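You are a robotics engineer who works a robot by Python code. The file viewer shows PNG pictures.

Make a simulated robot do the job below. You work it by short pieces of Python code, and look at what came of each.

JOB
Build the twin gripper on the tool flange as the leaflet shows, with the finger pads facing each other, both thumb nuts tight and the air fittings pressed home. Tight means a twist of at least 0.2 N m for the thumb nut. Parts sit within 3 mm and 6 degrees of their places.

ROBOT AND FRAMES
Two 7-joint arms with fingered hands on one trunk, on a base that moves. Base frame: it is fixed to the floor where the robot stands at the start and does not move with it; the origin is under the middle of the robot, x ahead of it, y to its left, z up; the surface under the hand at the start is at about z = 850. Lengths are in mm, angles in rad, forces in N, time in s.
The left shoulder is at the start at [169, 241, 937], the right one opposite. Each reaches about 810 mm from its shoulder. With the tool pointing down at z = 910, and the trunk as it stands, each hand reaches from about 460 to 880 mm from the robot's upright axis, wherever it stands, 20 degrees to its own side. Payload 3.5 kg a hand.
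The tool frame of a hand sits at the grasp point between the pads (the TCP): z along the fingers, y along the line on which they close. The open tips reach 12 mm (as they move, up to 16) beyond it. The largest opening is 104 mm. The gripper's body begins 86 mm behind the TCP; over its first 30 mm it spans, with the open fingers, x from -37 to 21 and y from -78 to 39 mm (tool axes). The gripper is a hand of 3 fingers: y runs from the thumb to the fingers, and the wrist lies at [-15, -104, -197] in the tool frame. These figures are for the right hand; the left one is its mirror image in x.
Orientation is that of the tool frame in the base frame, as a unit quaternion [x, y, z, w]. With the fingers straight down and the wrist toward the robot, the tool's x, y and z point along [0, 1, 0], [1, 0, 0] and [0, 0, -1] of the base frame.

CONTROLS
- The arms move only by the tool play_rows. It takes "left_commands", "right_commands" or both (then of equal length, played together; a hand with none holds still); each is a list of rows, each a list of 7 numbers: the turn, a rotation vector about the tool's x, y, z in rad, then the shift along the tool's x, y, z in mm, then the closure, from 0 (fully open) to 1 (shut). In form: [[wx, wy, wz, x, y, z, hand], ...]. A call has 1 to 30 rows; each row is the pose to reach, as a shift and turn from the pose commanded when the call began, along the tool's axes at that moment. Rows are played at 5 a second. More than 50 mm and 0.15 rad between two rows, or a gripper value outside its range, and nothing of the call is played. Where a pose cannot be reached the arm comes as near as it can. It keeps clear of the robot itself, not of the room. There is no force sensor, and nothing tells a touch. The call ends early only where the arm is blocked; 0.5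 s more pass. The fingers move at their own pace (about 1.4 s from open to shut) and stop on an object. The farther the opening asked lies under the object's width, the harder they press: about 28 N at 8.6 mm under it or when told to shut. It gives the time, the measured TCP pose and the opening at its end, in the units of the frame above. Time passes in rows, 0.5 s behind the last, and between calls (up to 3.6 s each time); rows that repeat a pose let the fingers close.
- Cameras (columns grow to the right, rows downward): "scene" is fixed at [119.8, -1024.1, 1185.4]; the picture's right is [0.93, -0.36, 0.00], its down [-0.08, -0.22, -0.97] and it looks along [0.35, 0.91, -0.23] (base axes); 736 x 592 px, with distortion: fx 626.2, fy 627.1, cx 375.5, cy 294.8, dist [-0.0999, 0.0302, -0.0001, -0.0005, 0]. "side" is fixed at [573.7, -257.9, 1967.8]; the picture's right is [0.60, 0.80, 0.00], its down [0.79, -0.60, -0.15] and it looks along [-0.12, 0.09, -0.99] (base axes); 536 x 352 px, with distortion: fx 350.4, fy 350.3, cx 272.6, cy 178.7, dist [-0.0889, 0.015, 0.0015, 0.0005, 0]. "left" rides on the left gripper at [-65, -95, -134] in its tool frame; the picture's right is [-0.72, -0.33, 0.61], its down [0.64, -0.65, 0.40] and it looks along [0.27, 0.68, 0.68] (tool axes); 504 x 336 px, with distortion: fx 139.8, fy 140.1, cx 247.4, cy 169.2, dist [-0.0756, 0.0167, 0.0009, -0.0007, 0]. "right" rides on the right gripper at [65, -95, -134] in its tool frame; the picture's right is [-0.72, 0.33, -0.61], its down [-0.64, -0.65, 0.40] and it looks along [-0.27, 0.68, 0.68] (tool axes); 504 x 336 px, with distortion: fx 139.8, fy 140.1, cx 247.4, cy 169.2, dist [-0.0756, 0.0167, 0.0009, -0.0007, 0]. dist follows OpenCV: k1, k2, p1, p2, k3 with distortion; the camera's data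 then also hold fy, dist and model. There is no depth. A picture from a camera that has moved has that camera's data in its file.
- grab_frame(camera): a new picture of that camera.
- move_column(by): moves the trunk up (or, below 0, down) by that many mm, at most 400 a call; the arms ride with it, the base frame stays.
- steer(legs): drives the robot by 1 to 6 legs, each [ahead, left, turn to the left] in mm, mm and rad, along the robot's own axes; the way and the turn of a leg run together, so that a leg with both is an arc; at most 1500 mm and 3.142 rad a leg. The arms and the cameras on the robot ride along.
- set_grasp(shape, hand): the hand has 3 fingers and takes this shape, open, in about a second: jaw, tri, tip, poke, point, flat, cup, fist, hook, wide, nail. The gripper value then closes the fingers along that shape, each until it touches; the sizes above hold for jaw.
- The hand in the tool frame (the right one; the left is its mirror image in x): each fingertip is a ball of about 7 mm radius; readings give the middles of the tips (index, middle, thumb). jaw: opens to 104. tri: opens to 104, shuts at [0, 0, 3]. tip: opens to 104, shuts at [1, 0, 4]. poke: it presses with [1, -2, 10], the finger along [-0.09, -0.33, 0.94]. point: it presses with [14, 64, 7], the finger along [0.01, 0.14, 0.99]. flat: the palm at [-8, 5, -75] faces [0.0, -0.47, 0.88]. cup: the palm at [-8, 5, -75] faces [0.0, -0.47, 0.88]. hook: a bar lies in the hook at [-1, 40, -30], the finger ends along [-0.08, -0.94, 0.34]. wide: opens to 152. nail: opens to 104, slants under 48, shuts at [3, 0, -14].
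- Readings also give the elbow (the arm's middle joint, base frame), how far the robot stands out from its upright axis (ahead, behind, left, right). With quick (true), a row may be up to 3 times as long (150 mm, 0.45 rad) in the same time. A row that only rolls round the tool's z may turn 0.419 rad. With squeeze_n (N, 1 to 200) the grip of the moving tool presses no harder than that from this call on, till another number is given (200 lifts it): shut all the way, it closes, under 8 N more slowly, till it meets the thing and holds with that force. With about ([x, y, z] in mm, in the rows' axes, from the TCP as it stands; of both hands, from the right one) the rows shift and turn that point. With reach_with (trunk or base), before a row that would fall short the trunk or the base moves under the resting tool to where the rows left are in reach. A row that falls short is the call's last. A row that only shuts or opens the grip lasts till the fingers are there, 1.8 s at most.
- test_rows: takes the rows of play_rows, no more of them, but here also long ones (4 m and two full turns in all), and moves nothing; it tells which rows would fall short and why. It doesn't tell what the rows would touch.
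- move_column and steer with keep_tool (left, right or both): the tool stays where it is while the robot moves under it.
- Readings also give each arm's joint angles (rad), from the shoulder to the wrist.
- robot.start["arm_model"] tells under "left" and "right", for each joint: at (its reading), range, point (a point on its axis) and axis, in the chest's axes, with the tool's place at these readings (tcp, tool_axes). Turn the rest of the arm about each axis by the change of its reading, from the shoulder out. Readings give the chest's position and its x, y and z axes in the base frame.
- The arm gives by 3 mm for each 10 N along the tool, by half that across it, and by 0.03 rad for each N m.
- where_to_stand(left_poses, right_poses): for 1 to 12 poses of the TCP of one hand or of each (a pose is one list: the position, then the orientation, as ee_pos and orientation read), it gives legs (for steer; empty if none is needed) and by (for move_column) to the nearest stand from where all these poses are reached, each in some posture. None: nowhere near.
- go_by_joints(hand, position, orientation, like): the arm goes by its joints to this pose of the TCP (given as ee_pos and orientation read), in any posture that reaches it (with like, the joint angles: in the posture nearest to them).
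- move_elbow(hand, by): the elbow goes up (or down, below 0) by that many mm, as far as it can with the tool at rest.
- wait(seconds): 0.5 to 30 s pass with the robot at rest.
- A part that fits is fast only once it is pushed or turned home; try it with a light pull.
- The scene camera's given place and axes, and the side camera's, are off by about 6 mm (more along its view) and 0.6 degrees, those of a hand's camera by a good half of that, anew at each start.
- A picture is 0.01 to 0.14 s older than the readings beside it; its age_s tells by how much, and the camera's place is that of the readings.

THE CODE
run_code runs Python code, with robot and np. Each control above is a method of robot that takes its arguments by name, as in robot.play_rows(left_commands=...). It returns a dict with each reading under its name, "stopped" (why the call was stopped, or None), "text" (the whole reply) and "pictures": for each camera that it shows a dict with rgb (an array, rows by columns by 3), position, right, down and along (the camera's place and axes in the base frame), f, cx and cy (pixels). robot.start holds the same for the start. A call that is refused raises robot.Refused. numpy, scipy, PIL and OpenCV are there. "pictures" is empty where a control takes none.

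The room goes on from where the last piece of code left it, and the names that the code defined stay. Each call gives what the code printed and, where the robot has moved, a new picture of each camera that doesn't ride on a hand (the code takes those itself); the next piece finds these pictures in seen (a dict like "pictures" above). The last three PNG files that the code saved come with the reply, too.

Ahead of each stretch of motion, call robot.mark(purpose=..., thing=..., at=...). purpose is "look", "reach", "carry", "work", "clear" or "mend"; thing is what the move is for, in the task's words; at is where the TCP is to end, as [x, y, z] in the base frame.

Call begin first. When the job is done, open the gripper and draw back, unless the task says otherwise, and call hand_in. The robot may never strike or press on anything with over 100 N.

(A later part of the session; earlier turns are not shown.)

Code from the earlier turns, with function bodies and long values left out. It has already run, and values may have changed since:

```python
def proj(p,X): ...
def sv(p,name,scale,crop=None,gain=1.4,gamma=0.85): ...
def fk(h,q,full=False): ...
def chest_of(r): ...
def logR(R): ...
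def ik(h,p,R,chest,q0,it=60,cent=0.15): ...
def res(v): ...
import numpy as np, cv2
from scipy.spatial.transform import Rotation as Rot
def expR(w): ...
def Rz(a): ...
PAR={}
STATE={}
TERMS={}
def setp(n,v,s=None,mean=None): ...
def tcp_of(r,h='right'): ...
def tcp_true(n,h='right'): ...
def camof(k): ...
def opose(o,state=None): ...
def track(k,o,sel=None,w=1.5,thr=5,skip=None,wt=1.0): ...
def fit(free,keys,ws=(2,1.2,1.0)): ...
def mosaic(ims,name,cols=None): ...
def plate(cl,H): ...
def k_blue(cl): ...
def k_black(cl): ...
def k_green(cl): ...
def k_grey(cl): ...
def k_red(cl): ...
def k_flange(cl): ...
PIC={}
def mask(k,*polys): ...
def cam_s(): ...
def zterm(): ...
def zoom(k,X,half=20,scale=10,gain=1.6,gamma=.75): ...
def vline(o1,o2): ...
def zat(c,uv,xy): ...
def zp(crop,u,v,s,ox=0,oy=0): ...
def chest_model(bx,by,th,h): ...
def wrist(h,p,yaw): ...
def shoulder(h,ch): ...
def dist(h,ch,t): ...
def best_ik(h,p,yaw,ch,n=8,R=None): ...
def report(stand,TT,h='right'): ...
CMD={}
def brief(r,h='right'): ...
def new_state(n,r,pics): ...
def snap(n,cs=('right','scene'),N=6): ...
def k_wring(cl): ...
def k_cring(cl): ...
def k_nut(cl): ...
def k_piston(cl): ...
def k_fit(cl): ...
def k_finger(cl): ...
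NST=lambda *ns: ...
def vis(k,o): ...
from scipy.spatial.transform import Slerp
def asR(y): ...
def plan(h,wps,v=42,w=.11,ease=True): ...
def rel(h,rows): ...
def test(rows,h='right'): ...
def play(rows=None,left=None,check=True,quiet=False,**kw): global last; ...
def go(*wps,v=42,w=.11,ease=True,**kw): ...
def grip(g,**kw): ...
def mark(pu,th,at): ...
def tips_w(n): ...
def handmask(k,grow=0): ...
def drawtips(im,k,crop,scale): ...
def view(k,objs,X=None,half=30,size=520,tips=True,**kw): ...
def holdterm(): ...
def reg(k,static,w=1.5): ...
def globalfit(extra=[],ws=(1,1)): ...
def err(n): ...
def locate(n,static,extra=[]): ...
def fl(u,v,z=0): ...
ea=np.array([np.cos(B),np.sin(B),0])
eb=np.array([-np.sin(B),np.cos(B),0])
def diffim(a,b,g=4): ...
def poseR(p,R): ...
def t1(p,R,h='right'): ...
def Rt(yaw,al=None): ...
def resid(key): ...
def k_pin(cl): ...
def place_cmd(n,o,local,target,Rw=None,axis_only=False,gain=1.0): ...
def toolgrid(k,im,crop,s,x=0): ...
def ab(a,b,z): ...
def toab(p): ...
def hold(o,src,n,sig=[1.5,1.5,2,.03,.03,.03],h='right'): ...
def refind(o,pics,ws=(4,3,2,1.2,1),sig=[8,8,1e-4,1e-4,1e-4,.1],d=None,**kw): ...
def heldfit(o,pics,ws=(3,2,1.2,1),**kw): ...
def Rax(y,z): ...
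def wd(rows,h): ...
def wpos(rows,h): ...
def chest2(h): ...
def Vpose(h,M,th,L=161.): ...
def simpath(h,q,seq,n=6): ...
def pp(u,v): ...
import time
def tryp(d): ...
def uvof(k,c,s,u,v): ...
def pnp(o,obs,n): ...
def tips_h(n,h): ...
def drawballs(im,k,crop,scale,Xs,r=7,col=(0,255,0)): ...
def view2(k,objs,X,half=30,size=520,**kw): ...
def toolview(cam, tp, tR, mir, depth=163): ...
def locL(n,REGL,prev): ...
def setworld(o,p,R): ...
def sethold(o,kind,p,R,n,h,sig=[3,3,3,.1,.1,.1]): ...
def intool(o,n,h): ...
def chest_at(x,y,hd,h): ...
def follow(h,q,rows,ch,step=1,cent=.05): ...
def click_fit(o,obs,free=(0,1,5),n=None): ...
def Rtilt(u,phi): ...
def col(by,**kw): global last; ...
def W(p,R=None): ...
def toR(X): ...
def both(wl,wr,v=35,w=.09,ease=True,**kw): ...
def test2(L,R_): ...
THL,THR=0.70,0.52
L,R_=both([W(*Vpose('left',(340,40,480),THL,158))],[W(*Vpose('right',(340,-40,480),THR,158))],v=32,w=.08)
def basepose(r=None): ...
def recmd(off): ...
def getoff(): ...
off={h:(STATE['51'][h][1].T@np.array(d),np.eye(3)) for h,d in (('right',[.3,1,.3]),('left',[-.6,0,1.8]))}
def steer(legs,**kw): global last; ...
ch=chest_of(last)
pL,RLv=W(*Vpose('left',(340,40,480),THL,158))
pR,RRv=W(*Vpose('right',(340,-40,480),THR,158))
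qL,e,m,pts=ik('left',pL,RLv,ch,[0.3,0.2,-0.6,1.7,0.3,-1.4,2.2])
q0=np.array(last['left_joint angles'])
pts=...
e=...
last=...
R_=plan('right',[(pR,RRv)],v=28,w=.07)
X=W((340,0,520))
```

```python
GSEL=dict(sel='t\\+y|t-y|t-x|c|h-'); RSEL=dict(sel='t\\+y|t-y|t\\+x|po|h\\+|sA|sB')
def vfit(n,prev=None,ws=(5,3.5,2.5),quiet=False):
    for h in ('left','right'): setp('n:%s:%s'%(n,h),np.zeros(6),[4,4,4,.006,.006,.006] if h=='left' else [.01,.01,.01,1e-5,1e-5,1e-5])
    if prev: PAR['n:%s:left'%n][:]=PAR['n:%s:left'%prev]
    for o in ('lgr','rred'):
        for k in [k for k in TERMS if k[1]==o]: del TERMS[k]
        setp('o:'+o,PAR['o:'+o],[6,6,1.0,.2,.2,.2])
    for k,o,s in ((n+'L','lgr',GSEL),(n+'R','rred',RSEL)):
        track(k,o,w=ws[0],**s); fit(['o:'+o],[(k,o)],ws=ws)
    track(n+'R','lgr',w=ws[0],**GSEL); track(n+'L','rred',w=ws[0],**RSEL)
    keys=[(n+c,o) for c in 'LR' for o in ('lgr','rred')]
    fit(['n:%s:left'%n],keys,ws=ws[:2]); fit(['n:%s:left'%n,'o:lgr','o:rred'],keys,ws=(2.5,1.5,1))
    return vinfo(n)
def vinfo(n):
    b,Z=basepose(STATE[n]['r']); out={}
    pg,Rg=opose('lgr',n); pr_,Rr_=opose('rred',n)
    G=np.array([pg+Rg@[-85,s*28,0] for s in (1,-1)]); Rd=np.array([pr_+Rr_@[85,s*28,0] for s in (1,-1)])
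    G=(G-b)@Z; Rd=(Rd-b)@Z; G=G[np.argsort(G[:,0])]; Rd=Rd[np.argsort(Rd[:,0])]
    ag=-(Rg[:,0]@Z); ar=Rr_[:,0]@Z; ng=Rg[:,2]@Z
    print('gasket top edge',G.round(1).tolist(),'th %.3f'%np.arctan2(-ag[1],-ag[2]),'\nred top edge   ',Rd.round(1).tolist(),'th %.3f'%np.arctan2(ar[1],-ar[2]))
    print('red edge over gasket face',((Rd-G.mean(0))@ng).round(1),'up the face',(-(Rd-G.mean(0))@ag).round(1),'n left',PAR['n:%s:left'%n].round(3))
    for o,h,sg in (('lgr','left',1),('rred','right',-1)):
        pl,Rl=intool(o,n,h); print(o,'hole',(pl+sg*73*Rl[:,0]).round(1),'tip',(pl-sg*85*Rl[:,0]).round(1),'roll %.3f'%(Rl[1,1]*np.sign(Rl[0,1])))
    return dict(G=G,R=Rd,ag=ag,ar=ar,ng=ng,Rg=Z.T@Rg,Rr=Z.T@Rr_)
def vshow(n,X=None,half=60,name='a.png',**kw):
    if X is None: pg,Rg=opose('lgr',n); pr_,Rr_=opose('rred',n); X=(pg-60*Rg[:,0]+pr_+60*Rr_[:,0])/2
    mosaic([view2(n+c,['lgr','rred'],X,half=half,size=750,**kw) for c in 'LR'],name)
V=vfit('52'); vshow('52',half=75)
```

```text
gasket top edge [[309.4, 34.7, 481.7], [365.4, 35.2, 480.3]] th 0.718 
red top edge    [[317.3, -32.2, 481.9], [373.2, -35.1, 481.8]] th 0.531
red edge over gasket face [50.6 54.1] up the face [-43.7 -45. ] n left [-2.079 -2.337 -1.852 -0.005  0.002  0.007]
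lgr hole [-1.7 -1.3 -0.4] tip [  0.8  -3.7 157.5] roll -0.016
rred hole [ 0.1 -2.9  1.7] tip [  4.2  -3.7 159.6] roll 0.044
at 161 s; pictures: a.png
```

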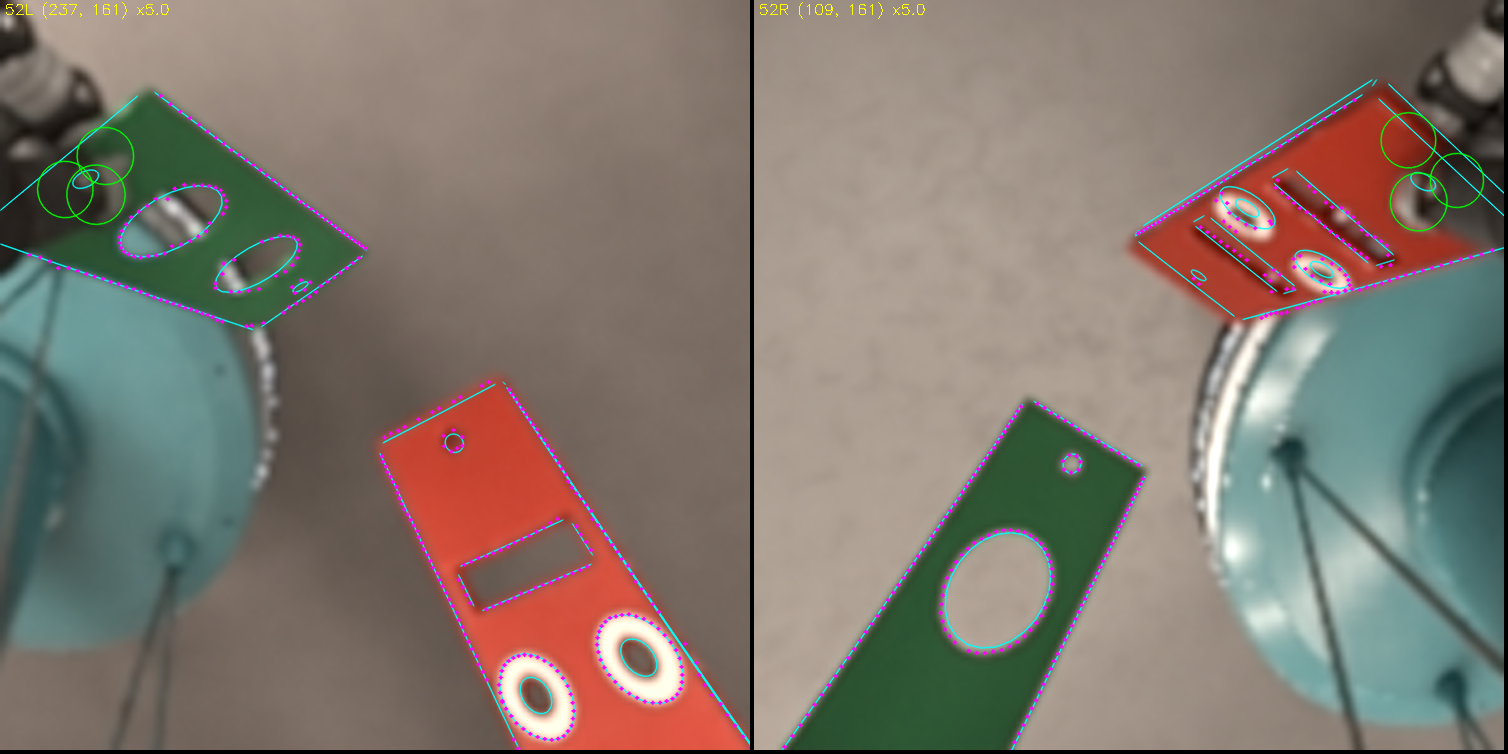

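```python
def seg(k,o):
    f=PIC[k]['f32']; s=f.sum(2)+15
    if o=='rred': v=(f[...,0]-f[...,1])/s; return np.clip((v-.07)/(.26-.07),0,1)
    v=(f[...,1]-np.maximum(f[...,0],f[...,2]))/s; return np.clip((v-.02)/(.14-.02),0,1)
def rend(k,o,cam=None,ss=3):
    cam=cam or camof(k); p,R=opose(o,PIC[k]['state']); m=np.zeros((336*ss,504*ss),np.uint8)
    def poly(L,val):
        uv=proj(cam,np.array(L,float)@R.T+p); cv2.fillPoly(m,[(((uv+.5)*ss-.5)*16).round().astype(np.int32)],val,cv2.LINE_AA,4)
    def box(x0,x1,y0,y1,z):
        t=np.linspace(0,1,6)[:-1]; c=[(x0,y0),(x1,y0),(x1,y1),(x0,y1)]; return [(c[i][0]+(c[(i+1)%4][0]-c[i][0])*u,c[i][1]+(c[(i+1)%4][1]-c[i][1])*u,z) for i in range(4) for u in t]
    circ=lambda x,y,r:[(x+r*np.cos(a),y+r*np.sin(a),0) for a in np.linspace(0,2*np.pi,20)[:-1]]
    th=5.3 if o=='rred' else 2
    for z in (-th,-th/2,0): poly(box(-85,85,-28,28,z),255)
    if o=='rred':
        for s in (1,-1): poly(circ(0,16*s,10.5),0); poly(box(30*s-4.5,30*s+4.5,-20,20,0),60)
    else:
        for s in (1,-1): poly(circ(30*s,0,15.6),0)
    return cv2.resize(m,(504,336),interpolation=cv2.INTER_AREA).astype(np.float32)/255
def coarse(n,sig=(2.5,1.2)):
    S={(c,o):seg(n+c,o) for c in 'LR' for o in ('lgr','rred')}; Wt={}
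    for (c,o) in S:
        k=n+c; p,R=opose(o,n); sg=1 if o=='rred' else -1; m=np.zeros((336,504),np.uint8)
        own=(c=='R')==(o=='rred'); L=np.array([(sg*x,y,0) for x,y in [(-45,-42),(20,-42),(105,-42),(105,42),(20,42),(-45,42)]],float)
        cv2.fillPoly(m,[proj(camof(k),L@R.T+p).round().astype(np.int32)],1); m=cv2.dilate(m,np.ones((7,7),np.uint8)); Wt[(c,o)]=m>0
    names=['o:lgr','o:rred','n:%s:left'%n]; x0=np.concatenate([PAR[a] for a in names]); step=np.array([.5,.5,.5,.006,.006,.006]*2+[.5,.5,.5,.003,.003,.003])
    def setx(x):
        for i,a in enumerate(names): PAR[a]=x[6*i:6*i+6].copy()
    def res(x,s):
        setx(x); r=[]
        for c in 'LR':
            cam=camof(n+c); mg=rend(n+c,'lgr',cam); mr=rend(n+c,'rred',cam)
            pg,Rg=opose('lgr',n); mg=mg*(1-mr)
            for o,m in (('lgr',mg),('rred',mr)): r.append(cv2.GaussianBlur(m-S[(c,o)],(0,0),s)[Wt[(c,o)]])
        for o,h,sg in (('lgr','left',1),('rred','right',-1)):
            pl,Rl=intool(o,n,h); r.append((pl+sg*73*Rl[:,0]-([-1,-1,0] if o=='lgr' else [0,-3,1]))*.3)
        v=PAR[names[2]]; r.append(v/np.array([4,4,4,.006,.006,.006])*.5)
        return np.concatenate(r)
    x=x0.copy()
    for s in sig:
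        for it in range(3):
            r0=res(x,s); J=np.stack([(res(x+step[i]*np.eye(18)[i],s)-r0)/step[i] for i in range(18)],1); Js=J*step
            x=x+step*np.linalg.solve(Js.T@Js+1e-3*np.eye(18),-Js.T@r0)
    setx(x)
def vfit(n,prev=None,sig=(2.5,1.2)):
    for h in ('left','right'): setp('n:%s:%s'%(n,h),np.zeros(6),[4,4,4,.006,.006,.006] if h=='left' else [.01,.01,.01,1e-5,1e-5,1e-5])
    if prev: PAR['n:%s:left'%n][:]=PAR['n:%s:left'%prev]
    coarse(n,sig)
    for o in ('lgr','rred'):
        for k in [k for k in TERMS if k[1]==o]: del TERMS[k]
        setp('o:'+o,PAR['o:'+o],[3,3,1.0,.1,.1,.1])
    keys=[]
    for c in 'LR':
        for o,s in (('lgr',GSEL),('rred',RSEL if c=='L' else dict(sel='t\\+y|t\\+x|b-y|po'))): track(n+c,o,w=1.2,**s); keys.append((n+c,o))
    fit(['n:%s:left'%n,'o:lgr','o:rred'],keys,ws=(1.2,1,.8))
    return vinfo(n)
t0=time.time(); V=vfit('52'); print(time.time()-t0); vshow('52',half=75)
```

```text
gasket top edge [[309.1, 35.8, 480.4], [365.0, 35.8, 479.3]] th 0.714 
red top edge    [[317.1, -28.9, 480.4], [373.0, -30.0, 482.2]] th 0.560
red edge over gasket face [49.  51.7] up the face [-42.2 -40.8] n left [-2.603 -2.332 -3.962  0.001 -0.     0.002]
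lgr hole [-2.1 -1.8 -1.7] tip [  0.3  -4.6 156.3] roll -0.012
rred hole [-2.  -1.5  4.4] tip [  3.9  -7.1 162.2] roll -0.001
4.511302709579468
at 161 s; pictures: a.png
```

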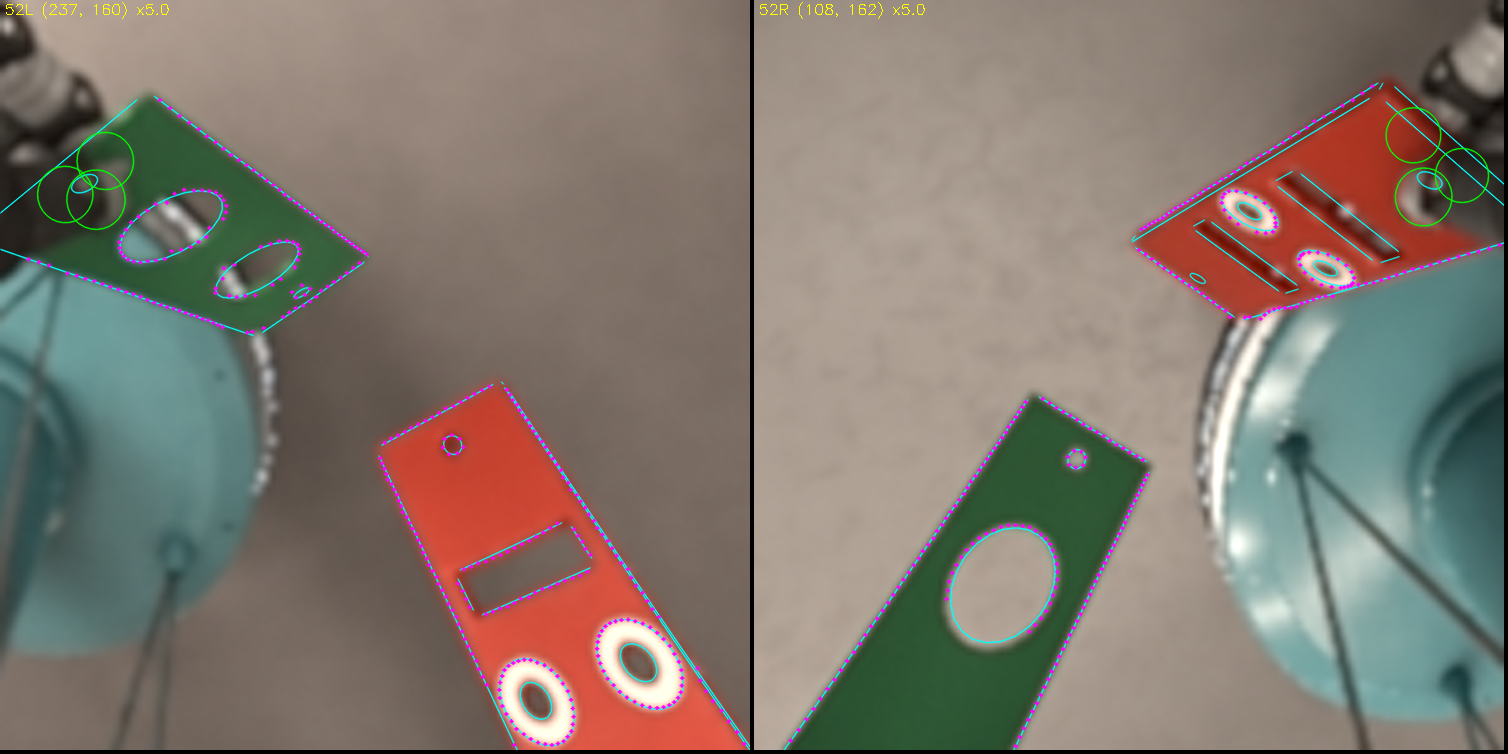

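```python
def legs_to(poses,start=None):
    b,Z=basepose(); x=b[:2].copy(); hd=np.arctan2(Z[1,0],Z[0,0])
    if start is not None: x=np.array(start[:2],float); hd=start[2]
    L=[];path=[]
    for X,Y,H in poses:
        Th=H-hd; D=np.array([X,Y])-x; k=1 if abs(Th)<1e-6 else Th/(2*np.sin(Th/2)); v=Rz(-hd-Th/2)[:2,:2]@D*k; L.append([v[0],v[1],Th])
        for t in np.linspace(0,1,11):
            kk=1 if abs(Th*t)<1e-6 else 2*np.sin(Th*t/2)/(Th*t); path.append((*(x+Rz(hd+Th*t/2)[:2,:2]@v*t*kk),hd+Th*t))
        x=np.array([X,Y],float); hd=H
    return L,path
def benchdist(P):
    a,b=P[...,:2]@ea[:2],P[...,:2]@eb[:2]; da=np.maximum(341-a,0); db=np.maximum(np.maximum(-438-b,b-1200),0); return np.hypot(da,db)
outline=np.array([[425,160],[425,-150],[380,220],[200,360],[0,360],[0,-400],[220,-400]]+[[240*np.cos(t),240*np.sin(t)] for t in np.linspace(0,6.28,16)])
PINF=np.array([131,-1075,3.5]); HD=-1.39; tgt=PINF[:2]-292*np.array([np.cos(HD),np.sin(HD)])
L,path=legs_to([(-260,-620,HD),(tgt[0],tgt[1],HD)]); print(L)
print([int(benchdist(np.array([x,y])+outline@Rz(h)[:2,:2].T).min()) for x,y,h in path])
print([int((1244+(np.array([x,y])+outline@Rz(h)[:2,:2].T)@eb[:2]).min()) for x,y,h in path])
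```

```text
[[np.float64(437.8773930811761), np.float64(-370.9539186242254), np.float64(-1.3872000073172988)], [np.float64(225.89074500927364), np.float64(302.81211374999435), 0.0]]
[215, 178, 135, 82, 45, 23, 43, 53, 56, 139, 155, 155, 132, 117, 114, 121, 130, 131, 114, 108, 106, 91]
[681, 643, 591, 526, 464, 407, 356, 311, 269, 196, 132, 132, 123, 114, 105, 96, 86, 77, 68, 59, 50, 40]
at 161 s; pictures: none, as the robot has not moved
```

```python
b,Z=basepose()
dL=Z@np.array([292-337,32-35.8,400-480]); dR=Z@np.array([292-345,-32+29.5,400-481])
L,R_=both([(CMD['left'][0]+dL,CMD['left'][1])],[(CMD['right'][0]+dR,CMD['right'][1])],v=25)
legs,path=legs_to([(-400,-590,HD),(tgt[0],tgt[1],HD)])
outline[:3,0]-=48
print([int(benchdist(np.array([x,y])+outline@Rz(h)[:2,:2].T).min()) for x,y,h in path])
print([int((1244+(np.array([x,y])+outline@Rz(h)[:2,:2].T)@eb[:2]).min()) for x,y,h in path])
if test2(L,R_):
    mark('mend','dowel pin on the floor',[131,-1075,130])
    play(R_,left=L,check=False,quiet=True)
    steer(legs)
    snap('53',('right','left'))
    V=vfit('53','52')
    mosaic([view2('53'+c,['lgr','rred'],PINF,half=60,size=750,pts=False) for c in 'LR'],'a.png')
```

```text
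[262, 239, 209, 170, 146, 137, 149, 155, 165, 236, 286, 286, 242, 200, 165, 140, 132, 139, 142, 118, 115, 91]
[681, 634, 575, 504, 439, 381, 330, 289, 257, 228, 176, 176, 167, 158, 149, 140, 131, 121, 112, 103, 94, 85]
t=169.3 stop=None pos=[    2.8 -1094.4   537.3] yaw=-2.972 tilt=[0.492 0.086] gap=0.1 tips=[[7.9, 5.4, 3.5], [-8.7, 4.8, 3.7], [-1.6, -7.5, 2.9]]
  q=[0.281, 0.305, -1.065, 1.248, 0.243, -1.176, 2.519] elbow=[-209.4, -960.8, 916.1] chest=[79.6, -833.7, 1206.4] base=[71.7, -790.9, -1.398]
  read-cmd=[ 1.4 -1.5 -0. ] rot=[ 0.002 -0.004 -0.003]
  TEXT: cut short: leg 1
t=169.3 stop=None pos=[  258.5 -1055.9   520. ] yaw=0.170 tilt=[-0.632 -0.109] gap=0.0 tips=[[-9.8, 3.4, 3.9], [7.0, 3.9, 3.1], [-1.9, -4.5, 1.5]]
  q=[0.077, 0.173, -0.517, 1.162, 0.201, -1.016, 1.997] elbow=[359.4, -814.6, 901.8] chest=[79.6, -833.7, 1206.4] base=[71.7, -790.9, -1.398]
  read-cmd=[-0.7 -0.  -0.4] rot=[ 0.002 -0.002  0.   ]
  TEXT: cut short: leg 1
[377.0, 240.0, 349.0, 385.0]
state 53 est-cmd [ 1.16 -1.32  0.02] [ 0.004 -0.003 -0.003]
gasket top edge [[266.9, 28.8, 404.1], [322.9, 30.0, 403.2]] th 0.749 
red top edge    [[261.8, -35.0, 400.4], [317.8, -34.9, 401.9]] th 0.540
red edge over gasket face [44.1 46.5] up the face [-46.1 -45.2] n left [ 0.459  0.899 -0.538 -0.     0.004  0.   ]
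lgr hole [-2.1 -0.6  0.9] tip [ -2.9  -8.1 158.7] roll -0.027
rred hole [-0.4 -3.   2.6] tip [  3.   -6.  160.5] roll -0.018
at 169 s; pictures: scene, side, a.png
```

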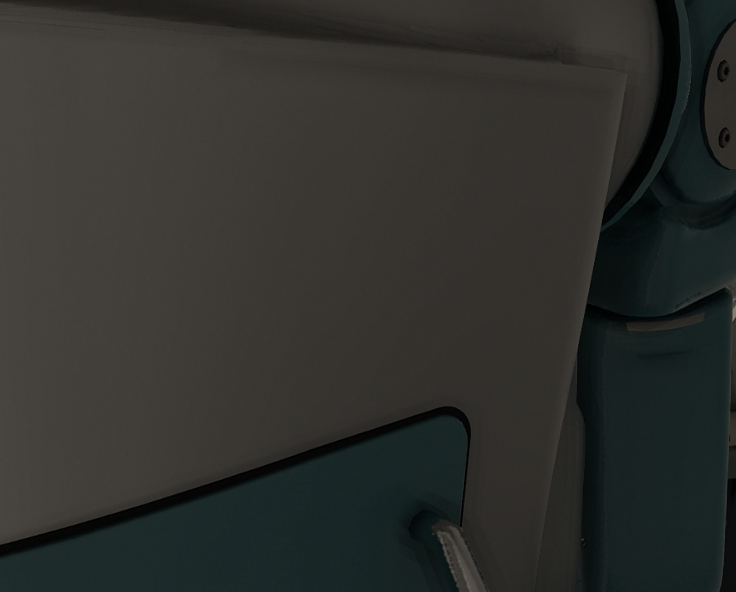

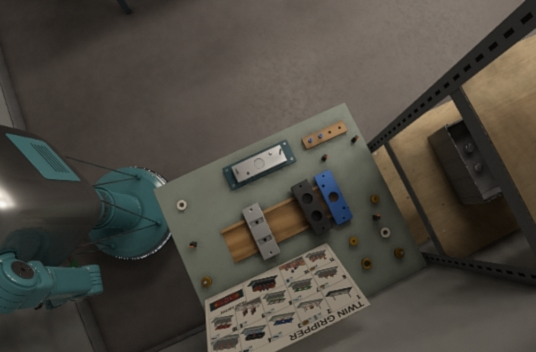

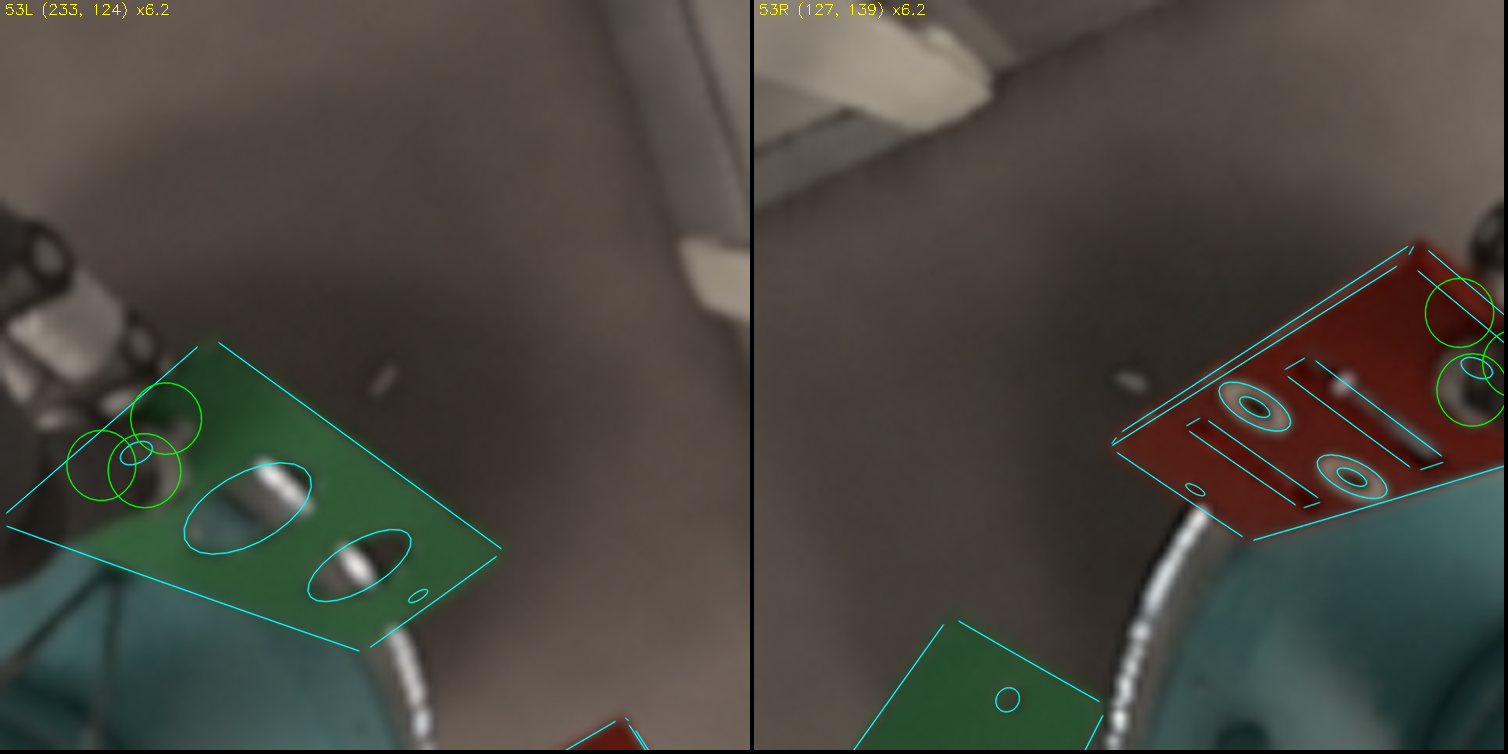

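```python
print(last['text'].split('\nleft_')[0])
def pinblob(k,X,z=3.5,r=22,thr=.45,plane=None):
    cam=camof(k); b,Z=basepose(STATE[PIC[k]['state']]['r']); g=np.arange(-r,r+.1,.5); U,Vv=np.meshgrid(g,g,indexing='ij')
    P=np.array([X[0],X[1],z])+U[...,None]*Z[:,0]+Vv[...,None]*Z[:,1]; uv=proj(cam,P.reshape(-1,3)).reshape(U.shape+(2,)).astype(np.float32)
    im=cv2.remap(cam['f32'],uv[...,0],uv[...,1],cv2.INTER_CUBIC); gry=im.min(2); bg=np.median(gry); w=gry-bg; w=np.clip(w-thr*w.max(),0,None)
    nl,lab=cv2.connectedComponents((w>0).astype(np.uint8)); w=w*(lab==lab.ravel()[w.argmax()])
    m=np.array([(w*U).sum(),(w*Vv).sum()])/w.sum(); C=np.cov(np.stack([U.ravel(),Vv.ravel()]),aweights=w.ravel()+1e-12); ev,evec=np.linalg.eigh(C)
    c=np.array([X[0],X[1],z])+Z[:,:2]@m; an=np.arctan(evec[1,1]/evec[0,1])
    return c,an,np.sqrt(ev),proj(cam,c)[0],np.clip(im*3,0,255).astype(np.uint8)
def pinfind(n,X,z=3.5,**kw):
    o=[pinblob(n+c,X,z,**kw) for c in 'LR']
    for c,an,sd,uv,_ in o: print('pin',toR(c).round(1),'angle %.2f'%an,sd.round(1))
    A=np.zeros((3,3));bb=np.zeros(3)
    for (c,*_),k in zip(o,'LR'):
        p=camof(n+k)['position']; d=(c-p)/np.linalg.norm(c-p); M_=np.eye(3)-np.outer(d,d); A+=M_; bb+=M_@p
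    P=np.linalg.solve(A,bb); print('triangulated',toR(P).round(1)); return P,o
P,o=pinfind('53',PINF)
PINF=(o[0][0]+o[1][0])/2
```

```text
time: 169.3
pin [292.    9.7   3.5] angle 0.27 [2.  5.6]
pin [291.1   8.1   3.5] angle 0.21 [2.  4.3]
triangulated [291.1   8.8  -0.9]
at 169 s; pictures: none, as the robot has not moved
```

```python
print(last['trunk travel left (down, up)'])
def col(by,**kw):
    global last
    off=getoff(); z0=last['chest position'][2]; last=robot.move_column(by=float(by),**kw); dz=last['chest position'][2]-z0
    if not kw.get('keep_tool'): recmd(off)
    print('dz',dz,last['trunk travel left (down, up)']); brief(last); brief(last,'left'); print(last['stands out'])
mark('mend','dowel pin on the floor',[PINF[0],PINF[1],130])
col(last['trunk travel left (down, up)'][0])
snap('54',('right','left'),N=10)
V=vfit('54','53'); P,o=pinfind('54',PINF)
mosaic([view2('54'+c,['lgr','rred'],PINF+[0,0,40],half=60,size=750,pts=False,gain=2) for c in 'LR'],'a.png')
```

```text
[-302.0, 452.0]
dz -300.70000000000005 [0.0, 754.0]
t=173.4 stop=None pos=[    1.8 -1095.    235.6] yaw=-2.971 tilt=[0.494 0.089] gap=0.1 tips=[[7.9, 5.4, 3.5], [-8.7, 4.8, 3.7], [0.6, -7.0, 2.5]]
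  q=[-0.01, -0.016, -0.353, 1.517, -0.328, -1.108, 2.037] elbow=[-138.9, -892.9, 621.8] chest=[103.0, -956.9, 905.7] base=[72.2, -791.0, -1.398]
  read-cmd=[ 1.4 -1.5 -0. ] rot=[ 0.002 -0.004 -0.003]
t=173.4 stop=None pos=[  258.7 -1056.2   219.8] yaw=0.171 tilt=[-0.632 -0.106] gap=0.0 tips=[[-8.6, 4.0, 4.6], [10.1, 2.1, 4.1], [-0.7, -5.5, 2.3]]
  q=[0.094, 0.244, -0.515, 1.452, 0.058, -0.965, 2.101] elbow=[384.6, -831.4, 615.4] chest=[103.0, -956.9, 905.7] base=[72.2, -791.0, -1.398]
  read-cmd=[-0.7 -0.  -0.4] rot=[ 0.002 -0.002  0.   ]
[378.0, 240.0, 370.0, 297.0]
state 54 est-cmd [ 1.83 -0.95 -0.2 ] [ 0.002 -0.004 -0.003]
gasket top edge [[261.9, 27.0, 106.3], [317.7, 29.7, 102.3]] th 0.762 
red top edge    [[260.6, -32.5, 101.9], [316.5, -33.8, 102.1]] th 0.565
red edge over gasket face [39.8 45.6] up the face [-44.3 -44. ] n left [-0.155  0.068  0.893 -0.001  0.001 -0.002]
lgr hole [0.4 0.6 2.5] tip [  2.3  -9.6 160.2] roll -0.085
rred hole [-0.9 -2.8  1.6] tip [  2.1  -9.  159.5] roll 0.016
pin [276.3  10.7   3.5] angle 0.68 [0.9 2. ]
pin [290.9   8.5   3.5] angle 0.15 [1.6 5.3]
triangulated [283.4  10.    1.8]
at 173 s; pictures: scene, side, a.png
```

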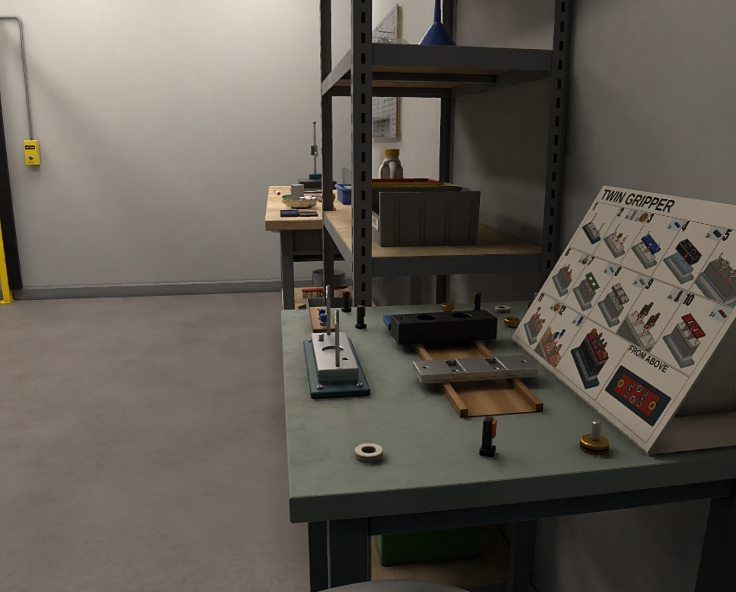

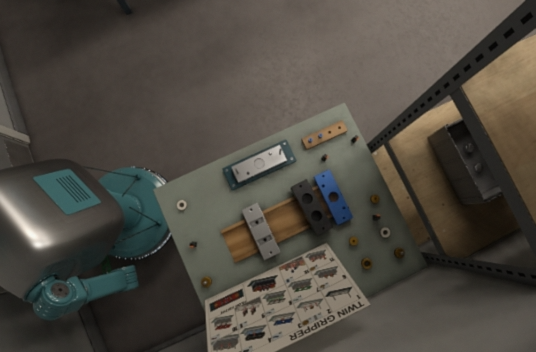

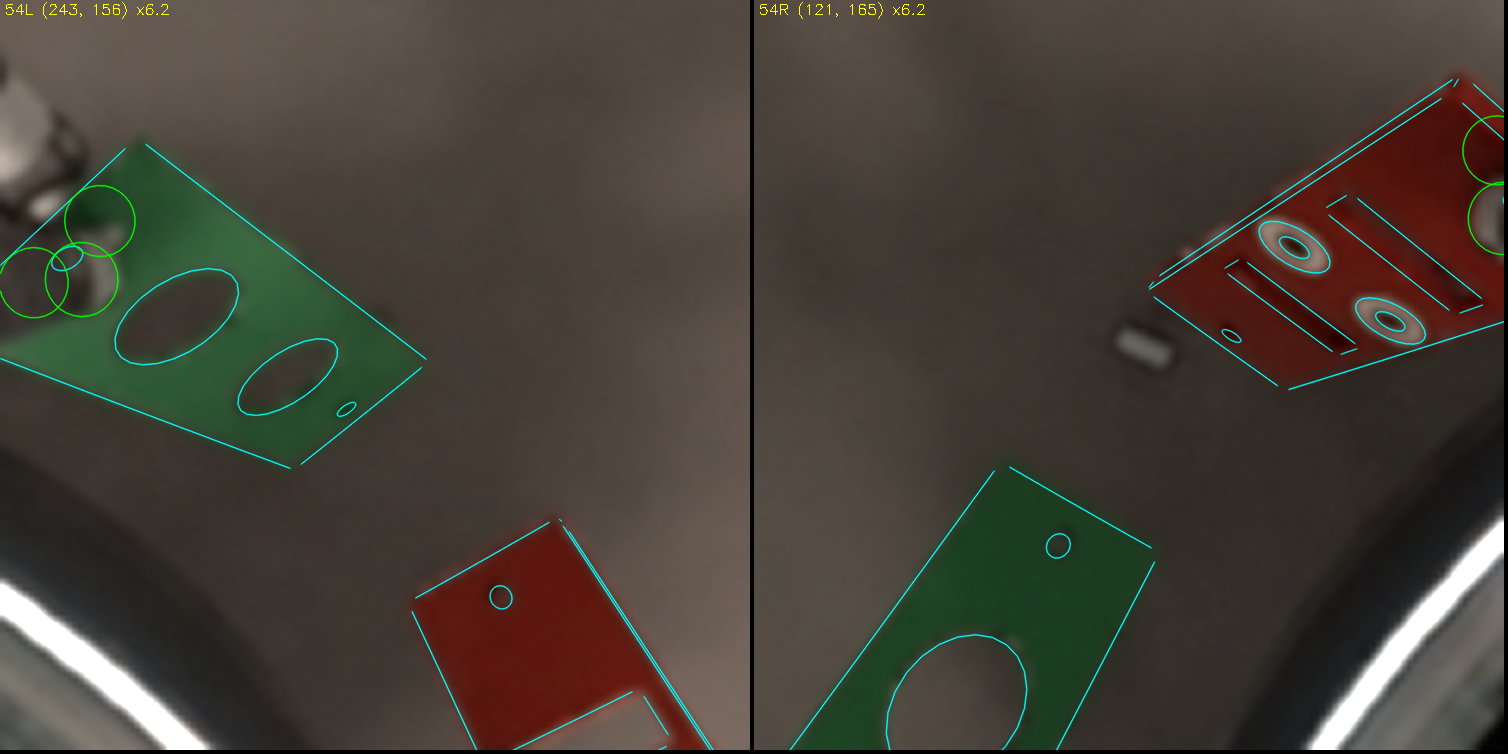

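```python
def plate_des(o,E,th,yaw=0.):
    # E: middle of the plate's lower top-face edge (robot frame)
    s=1 if o=='lgr' else -1; ax=np.array([0,-s*np.sin(th),-np.cos(th)]); nrm=np.array([0,-s*np.cos(th),np.sin(th)])
    x=-ax if o=='lgr' else ax; R=Rz(yaw)@np.stack([x,np.cross(nrm,x),nrm],1); return np.array(E,float)-85*(Rz(yaw)@ax),R
def plate_cmd(n,o,E,th,yaw=0.):
    h='left' if o=='lgr' else 'right'; b,Z=basepose(STATE[n]['r']); p,R=plate_des(o,E,th,yaw); p=b+Z@p; R=Z@R
    p0,R0=opose(o,n); dR=R@R0.T; tp,tR=tcp_true(n,h); ntp=p+dR@(tp-p0); cp,cR=STATE[n]['cmd_'+h]; return cp+(ntp-tp),dR@cR
def vsnap(n,prev,N=10,**kw):
    snap(n,('right','left'),N=N)
    for h in CMD: STATE[n]['cmd_'+h]=CMD[h]
    return vfit(n,prev,**kw)
for h in CMD: STATE['54']['cmd_'+h]=CMD[h]
ch=chest_of(last)
for yaw in (0,.1,.2):
  for thg,thr in ((.72,.5),(.76,.55),(.8,.6),(.85,.45)):
    o=[]
    for ob,h,E,th in (('lgr','left',(289,16,-4),thg),('rred','right',(289,2,-3),thr)):
        p,R=plate_cmd('54',ob,E,th,yaw); wr=p+R@[15 if h=='left' else -15,-104,-197]; o.append(np.linalg.norm(wr-shoulder(h,ch)).round(1))
    print(yaw,thg,thr,o)
pl_=plate_cmd('54','lgr',(289,16,-4),.76,0.05); pr__=plate_cmd('54','rred',(289,2,-3),.55,0.05)
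L,R_=both([pl_],[pr__],v=10); print(test2(L,R_))
```

```text
0 0.72 0.5 [np.float64(572.6), np.float64(569.5)]
0 0.76 0.55 [np.float64(576.8), np.float64(568.4)]
0 0.8 0.6 [np.float64(581.8), np.float64(568.8)]
0 0.85 0.45 [np.float64(589.4), np.float64(572.1)]
0.1 0.72 0.5 [np.float64(571.4), np.float64(570.4)]
0.1 0.76 0.55 [np.float64(575.3), np.float64(569.7)]
0.1 0.8 0.6 [np.float64(580.2), np.float64(570.5)]
0.1 0.85 0.45 [np.float64(587.5), np.float64(572.6)]
0.2 0.72 0.5 [np.float64(570.8), np.float64(571.7)]
0.2 0.76 0.55 [np.float64(574.6), np.float64(571.4)]
0.2 0.8 0.6 [np.float64(579.3), np.float64(572.6)]
0.2 0.85 0.45 [np.float64(586.5), np.float64(573.4)]
True
at 173 s; pictures: scene, side
```

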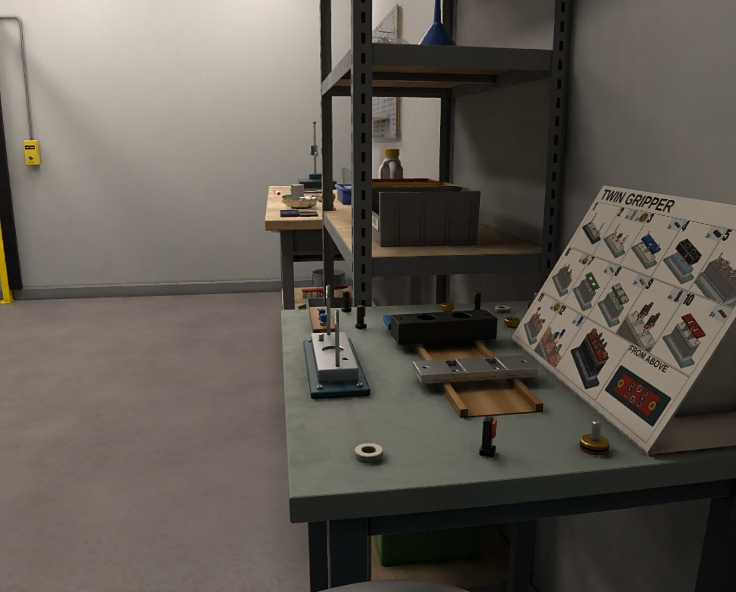

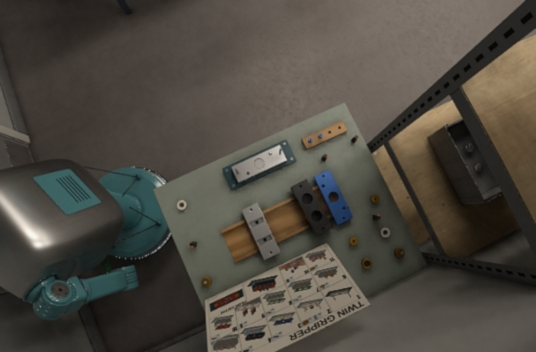

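```python
YV=0.15; uV=np.array([-np.sin(YV),np.cos(YV),0]); P0r=np.array([290.9,8.7,0]); THG,THR=.74,.50
pl_=plate_cmd('54','lgr',P0r+22*uV+[0,0,14],THG,YV); pr__=plate_cmd('54','rred',P0r-18*uV+[0,0,15],THR,YV)
L,R_=both([pl_],[pr__],v=11,w=.04)
mark('mend','dowel pin on the floor',pr__[0])
if test2(L,R_):
    play(R_,left=L,check=False); brief(last,'left')
    V=vsnap('55','54'); P,o=pinfind('55',PINF,r=14)
    vshow('55',PINF+[0,0,20],half=45,pts=False,gain=2.4)
```

```text
t=175.9 stop=None pos=[   39.6 -1107.8   152.3] yaw=-2.802 tilt=[0.418 0.157] gap=0.1 tips=[[7.9, 5.4, 3.5], [-8.7, 4.8, 3.7], [0.6, -7.0, 2.5]]
  q=[0.361, -0.054, -0.641, 0.833, -0.368, -0.885, 2.288] elbow=[-98.2, -996.6, 597.1] chest=[103.1, -957.1, 905.3] base=[72.2, -791.1, -1.398]
  read-cmd=[ 2.4 -1.  -1.8] rot=[ 0.003 -0.006 -0.004]
  TEXT: left joints allow a turn about the tool's z of: [0.349, -0.873] | right joints allow a turn about the tool's z of: [0.698, -1.222]
t=175.9 stop=None pos=[  252.4 -1035.7   131.1] yaw=0.215 tilt=[-0.585 -0.216] gap=0.0 tips=[[-8.4, 1.8, 4.0], [10.1, 2.1, 4.1], [0.1, -4.3, 2.0]]
  q=[0.243, 0.072, -0.515, 0.822, -0.161, -0.506, 2.318] elbow=[342.3, -880.9, 597.8] chest=[103.1, -957.1, 905.3] base=[72.2, -791.1, -1.398]
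  read-cmd=[-1.7 -0.2 -1.3] rot=[ 0.002 -0.004 -0.   ]
  TEXT: left joints allow a turn about the tool's z of: [0.349, -0.873] | right joints allow a turn about the tool's z of: [0.698, -1.222]
state 55 est-cmd [ 2.86 -0.59 -2.36] [ 0.003 -0.005 -0.004]
gasket top edge [[260.6, 26.1, 12.8], [316.2, 32.0, 15.4]] th 0.730 
red top edge    [[266.6, -10.4, 16.7], [322.0, -2.3, 16.9]] th 0.512
red edge over gasket face [29.9 26.6] up the face [-22.  -22.3] n left [-0.016  0.965  0.17  -0.006  0.003 -0.002]
lgr hole [-0.4 -1.3  1.5] tip [  1.2 -10.6 159.2] roll -0.025
rred hole [-0.4 -3.3 -1.1] tip [  3.2 -11.7 156.6] roll 0.018
pin [291.6   8.2   3.5] angle 0.09 [1.9 4.6]
pin [293.5  10.2   3.5] angle 0.16 [1.6 3.8]
triangulated [292.9   9.6   5.8]
at 176 s; pictures: scene, side, a.png
```

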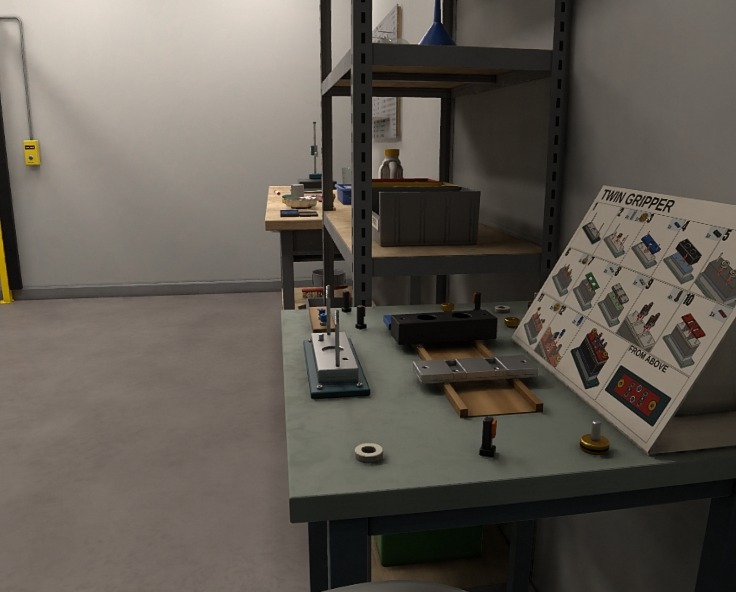

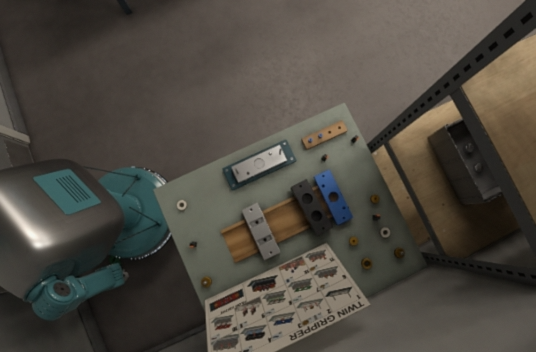

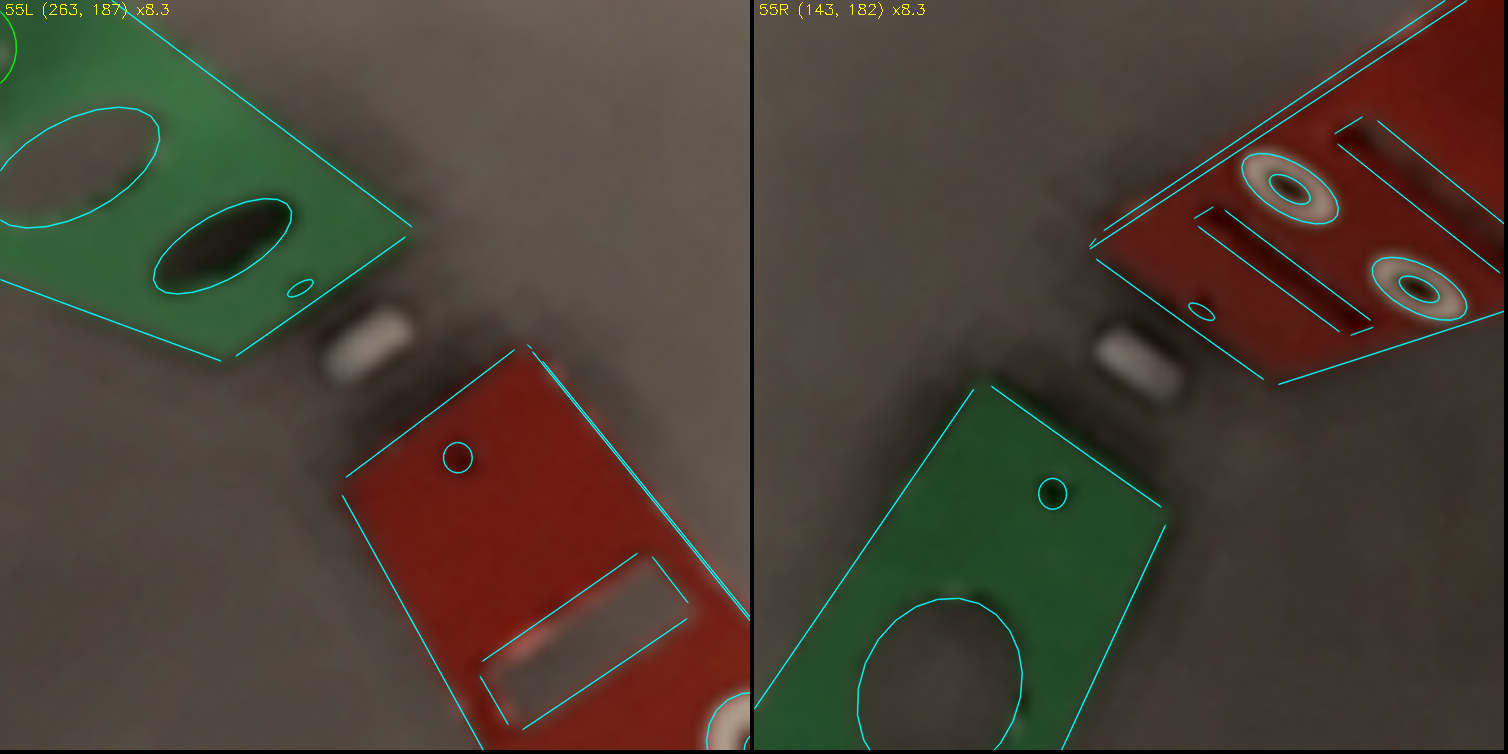

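```python
ims=[]
for n in ['46','52','53','54','55']:
    ims.append(sv(PIC[n+'L'],None,6.5,(235,170,280,215),2.0 if n in('54','55','53') else 1.5,.8))
for n in ['51','52','53','54','55']:
    ims.append(sv(PIC[n+'R'],None,6.5,(222,168,267,213),2.0 if n in('54','55','53') else 1.5,.8))
mosaic(ims,'a.png',5)
```

```text
at 176 s; pictures: a.png
```

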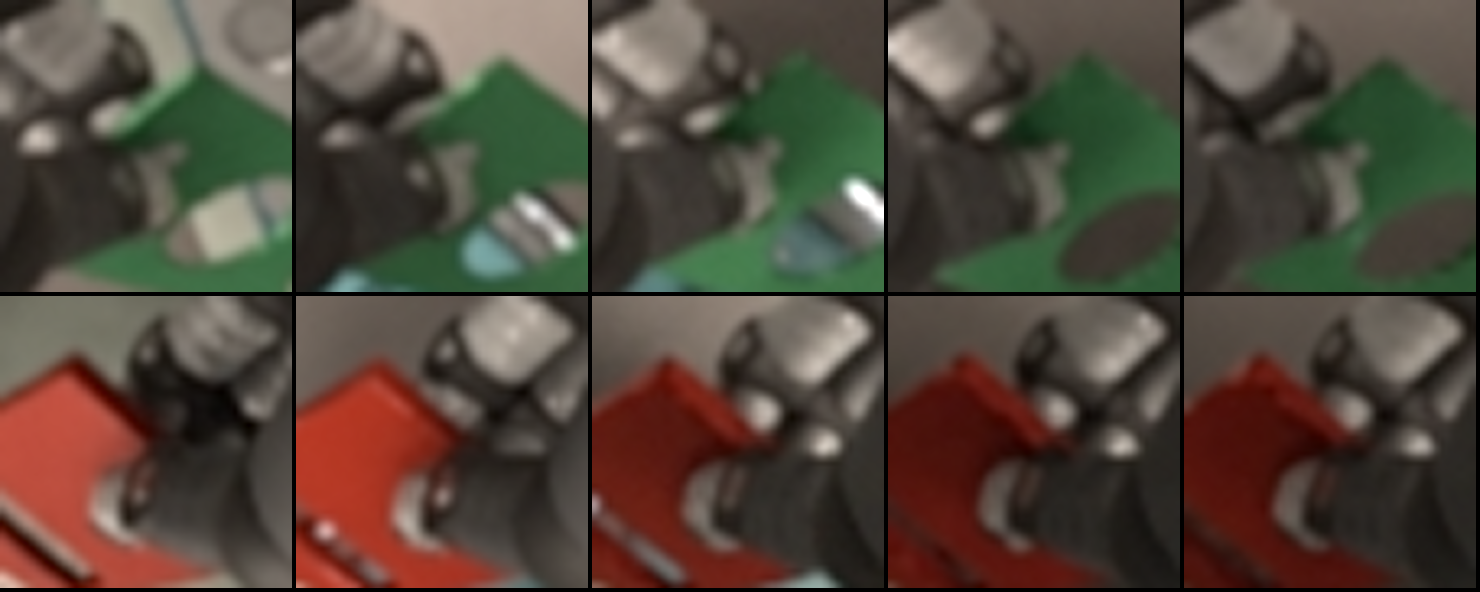

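```python
def blend(n,o,E,th,yaw,k=.5):
    # full shift of the edge, share k of the turn
    h='left' if o=='lgr' else 'right'; b,Z=basepose(STATE[n]['r']); p,R=plate_des(o,E,th,yaw); R=Z@R
    p0,R0=opose(o,n); sg=-1 if o=='lgr' else 1; E0=p0+sg*85*R0[:,0]; dR=expR(k*logR(R@R0.T)); tp,tR=tcp_true(n,h)
    ntp=b+Z@np.array(E,float)+dR@(tp-E0); cp,cR=STATE[n]['cmd_'+h]; return cp+(ntp-tp),dR@cR
YV=0.13; uV=np.array([-np.sin(YV),np.cos(YV),0]); P0r=np.array([292.9,9.6,0]); ZF=2.0
pl_=blend('55','lgr',P0r+15*uV+[0,0,ZF+1.3-3],THG,YV); pr__=blend('55','rred',P0r-10*uV+[0,0,ZF+2.6-2.2],THR,YV)
up=np.array([0,0,7.])
L,R_=both([(pl_[0]+up,pl_[1],None,5),(pl_[0],pl_[1],None,2.4)],[(pr__[0]+up,pr__[1],None,5),(pr__[0],pr__[1],None,2.4)],ease=False)
if test2(L,R_):
    play(R_,left=L,check=False); brief(last,'left')
    V=vsnap('56','55'); P,o=pinfind('56',PINF,r=12)
    vshow('56',PINF+[0,0,20],half=45,pts=False,gain=2.4)
```

```text
t=177.4 stop=None pos=[   46.3 -1106.    140.7] yaw=-2.812 tilt=[0.408 0.152] gap=0.1 tips=[[7.9, 5.4, 3.5], [-8.7, 4.8, 3.7], [0.6, -7.0, 2.5]]
  q=[0.483, -0.066, -0.867, 0.635, -0.258, -0.833, 2.466] elbow=[-86.4, -1028.4, 599.8] chest=[103.1, -957.0, 905.6] base=[72.2, -791.1, -1.398]
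  read-cmd=[ 2.3 -1.1  0.4] rot=[ 0.002 -0.001 -0.005]
  TEXT: left joints allow a turn about the tool's z of: [0.175, -0.524] | right joints allow a turn about the tool's z of: [0.349, -1.047]
t=177.4 stop=None pos=[  248.8 -1040.1   116.9] yaw=0.243 tilt=[-0.591 -0.215] gap=0.0 tips=[[-8.4, 1.8, 4.0], [10.1, 2.1, 4.1], [0.1, -4.3, 2.0]]
  q=[0.33, 0.023, -0.51, 0.632, -0.152, -0.424, 2.321] elbow=[331.7, -909.7, 593.7] chest=[103.1, -957.0, 905.6] base=[72.2, -791.1, -1.398]
  read-cmd=[-1.9  0.  -1.5] rot=[-0.007 -0.001  0.004]
  TEXT: left joints allow a turn about the tool's z of: [0.175, -0.524] | right joints allow a turn about the tool's z of: [0.349, -1.047]
state 56 est-cmd [ 2.64 -0.81 -0.07] [ 0.003 -0.002 -0.006]
gasket top edge [[264.7, 20.5, 2.3], [320.4, 25.5, 5.1]] th 0.726 
red top edge    [[267.7, 0.9, 8.3], [323.2, 8.5, 9.2]] th 0.555
red edge over gasket face [18.8 15.5] up the face [-8.8 -8.4] n left [-0.494 -0.527  2.862 -0.007  0.005 -0.002]
lgr hole [-1.2 -3.5  1.1] tip [  1.6 -10.8 158.9] roll 0.013
rred hole [-0.7 -1.9 -1.9] tip [  5.  -18.6 155.1] roll 0.010
pin [288.9   5.7   3.5] angle 0.13 [1.7 7.2]
pin [285.4   9.6   3.5] angle 0.12 [1.3 4.4]
triangulated [288.5   8.7  10.1]
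at 177 s; pictures: scene, side, a.png
```

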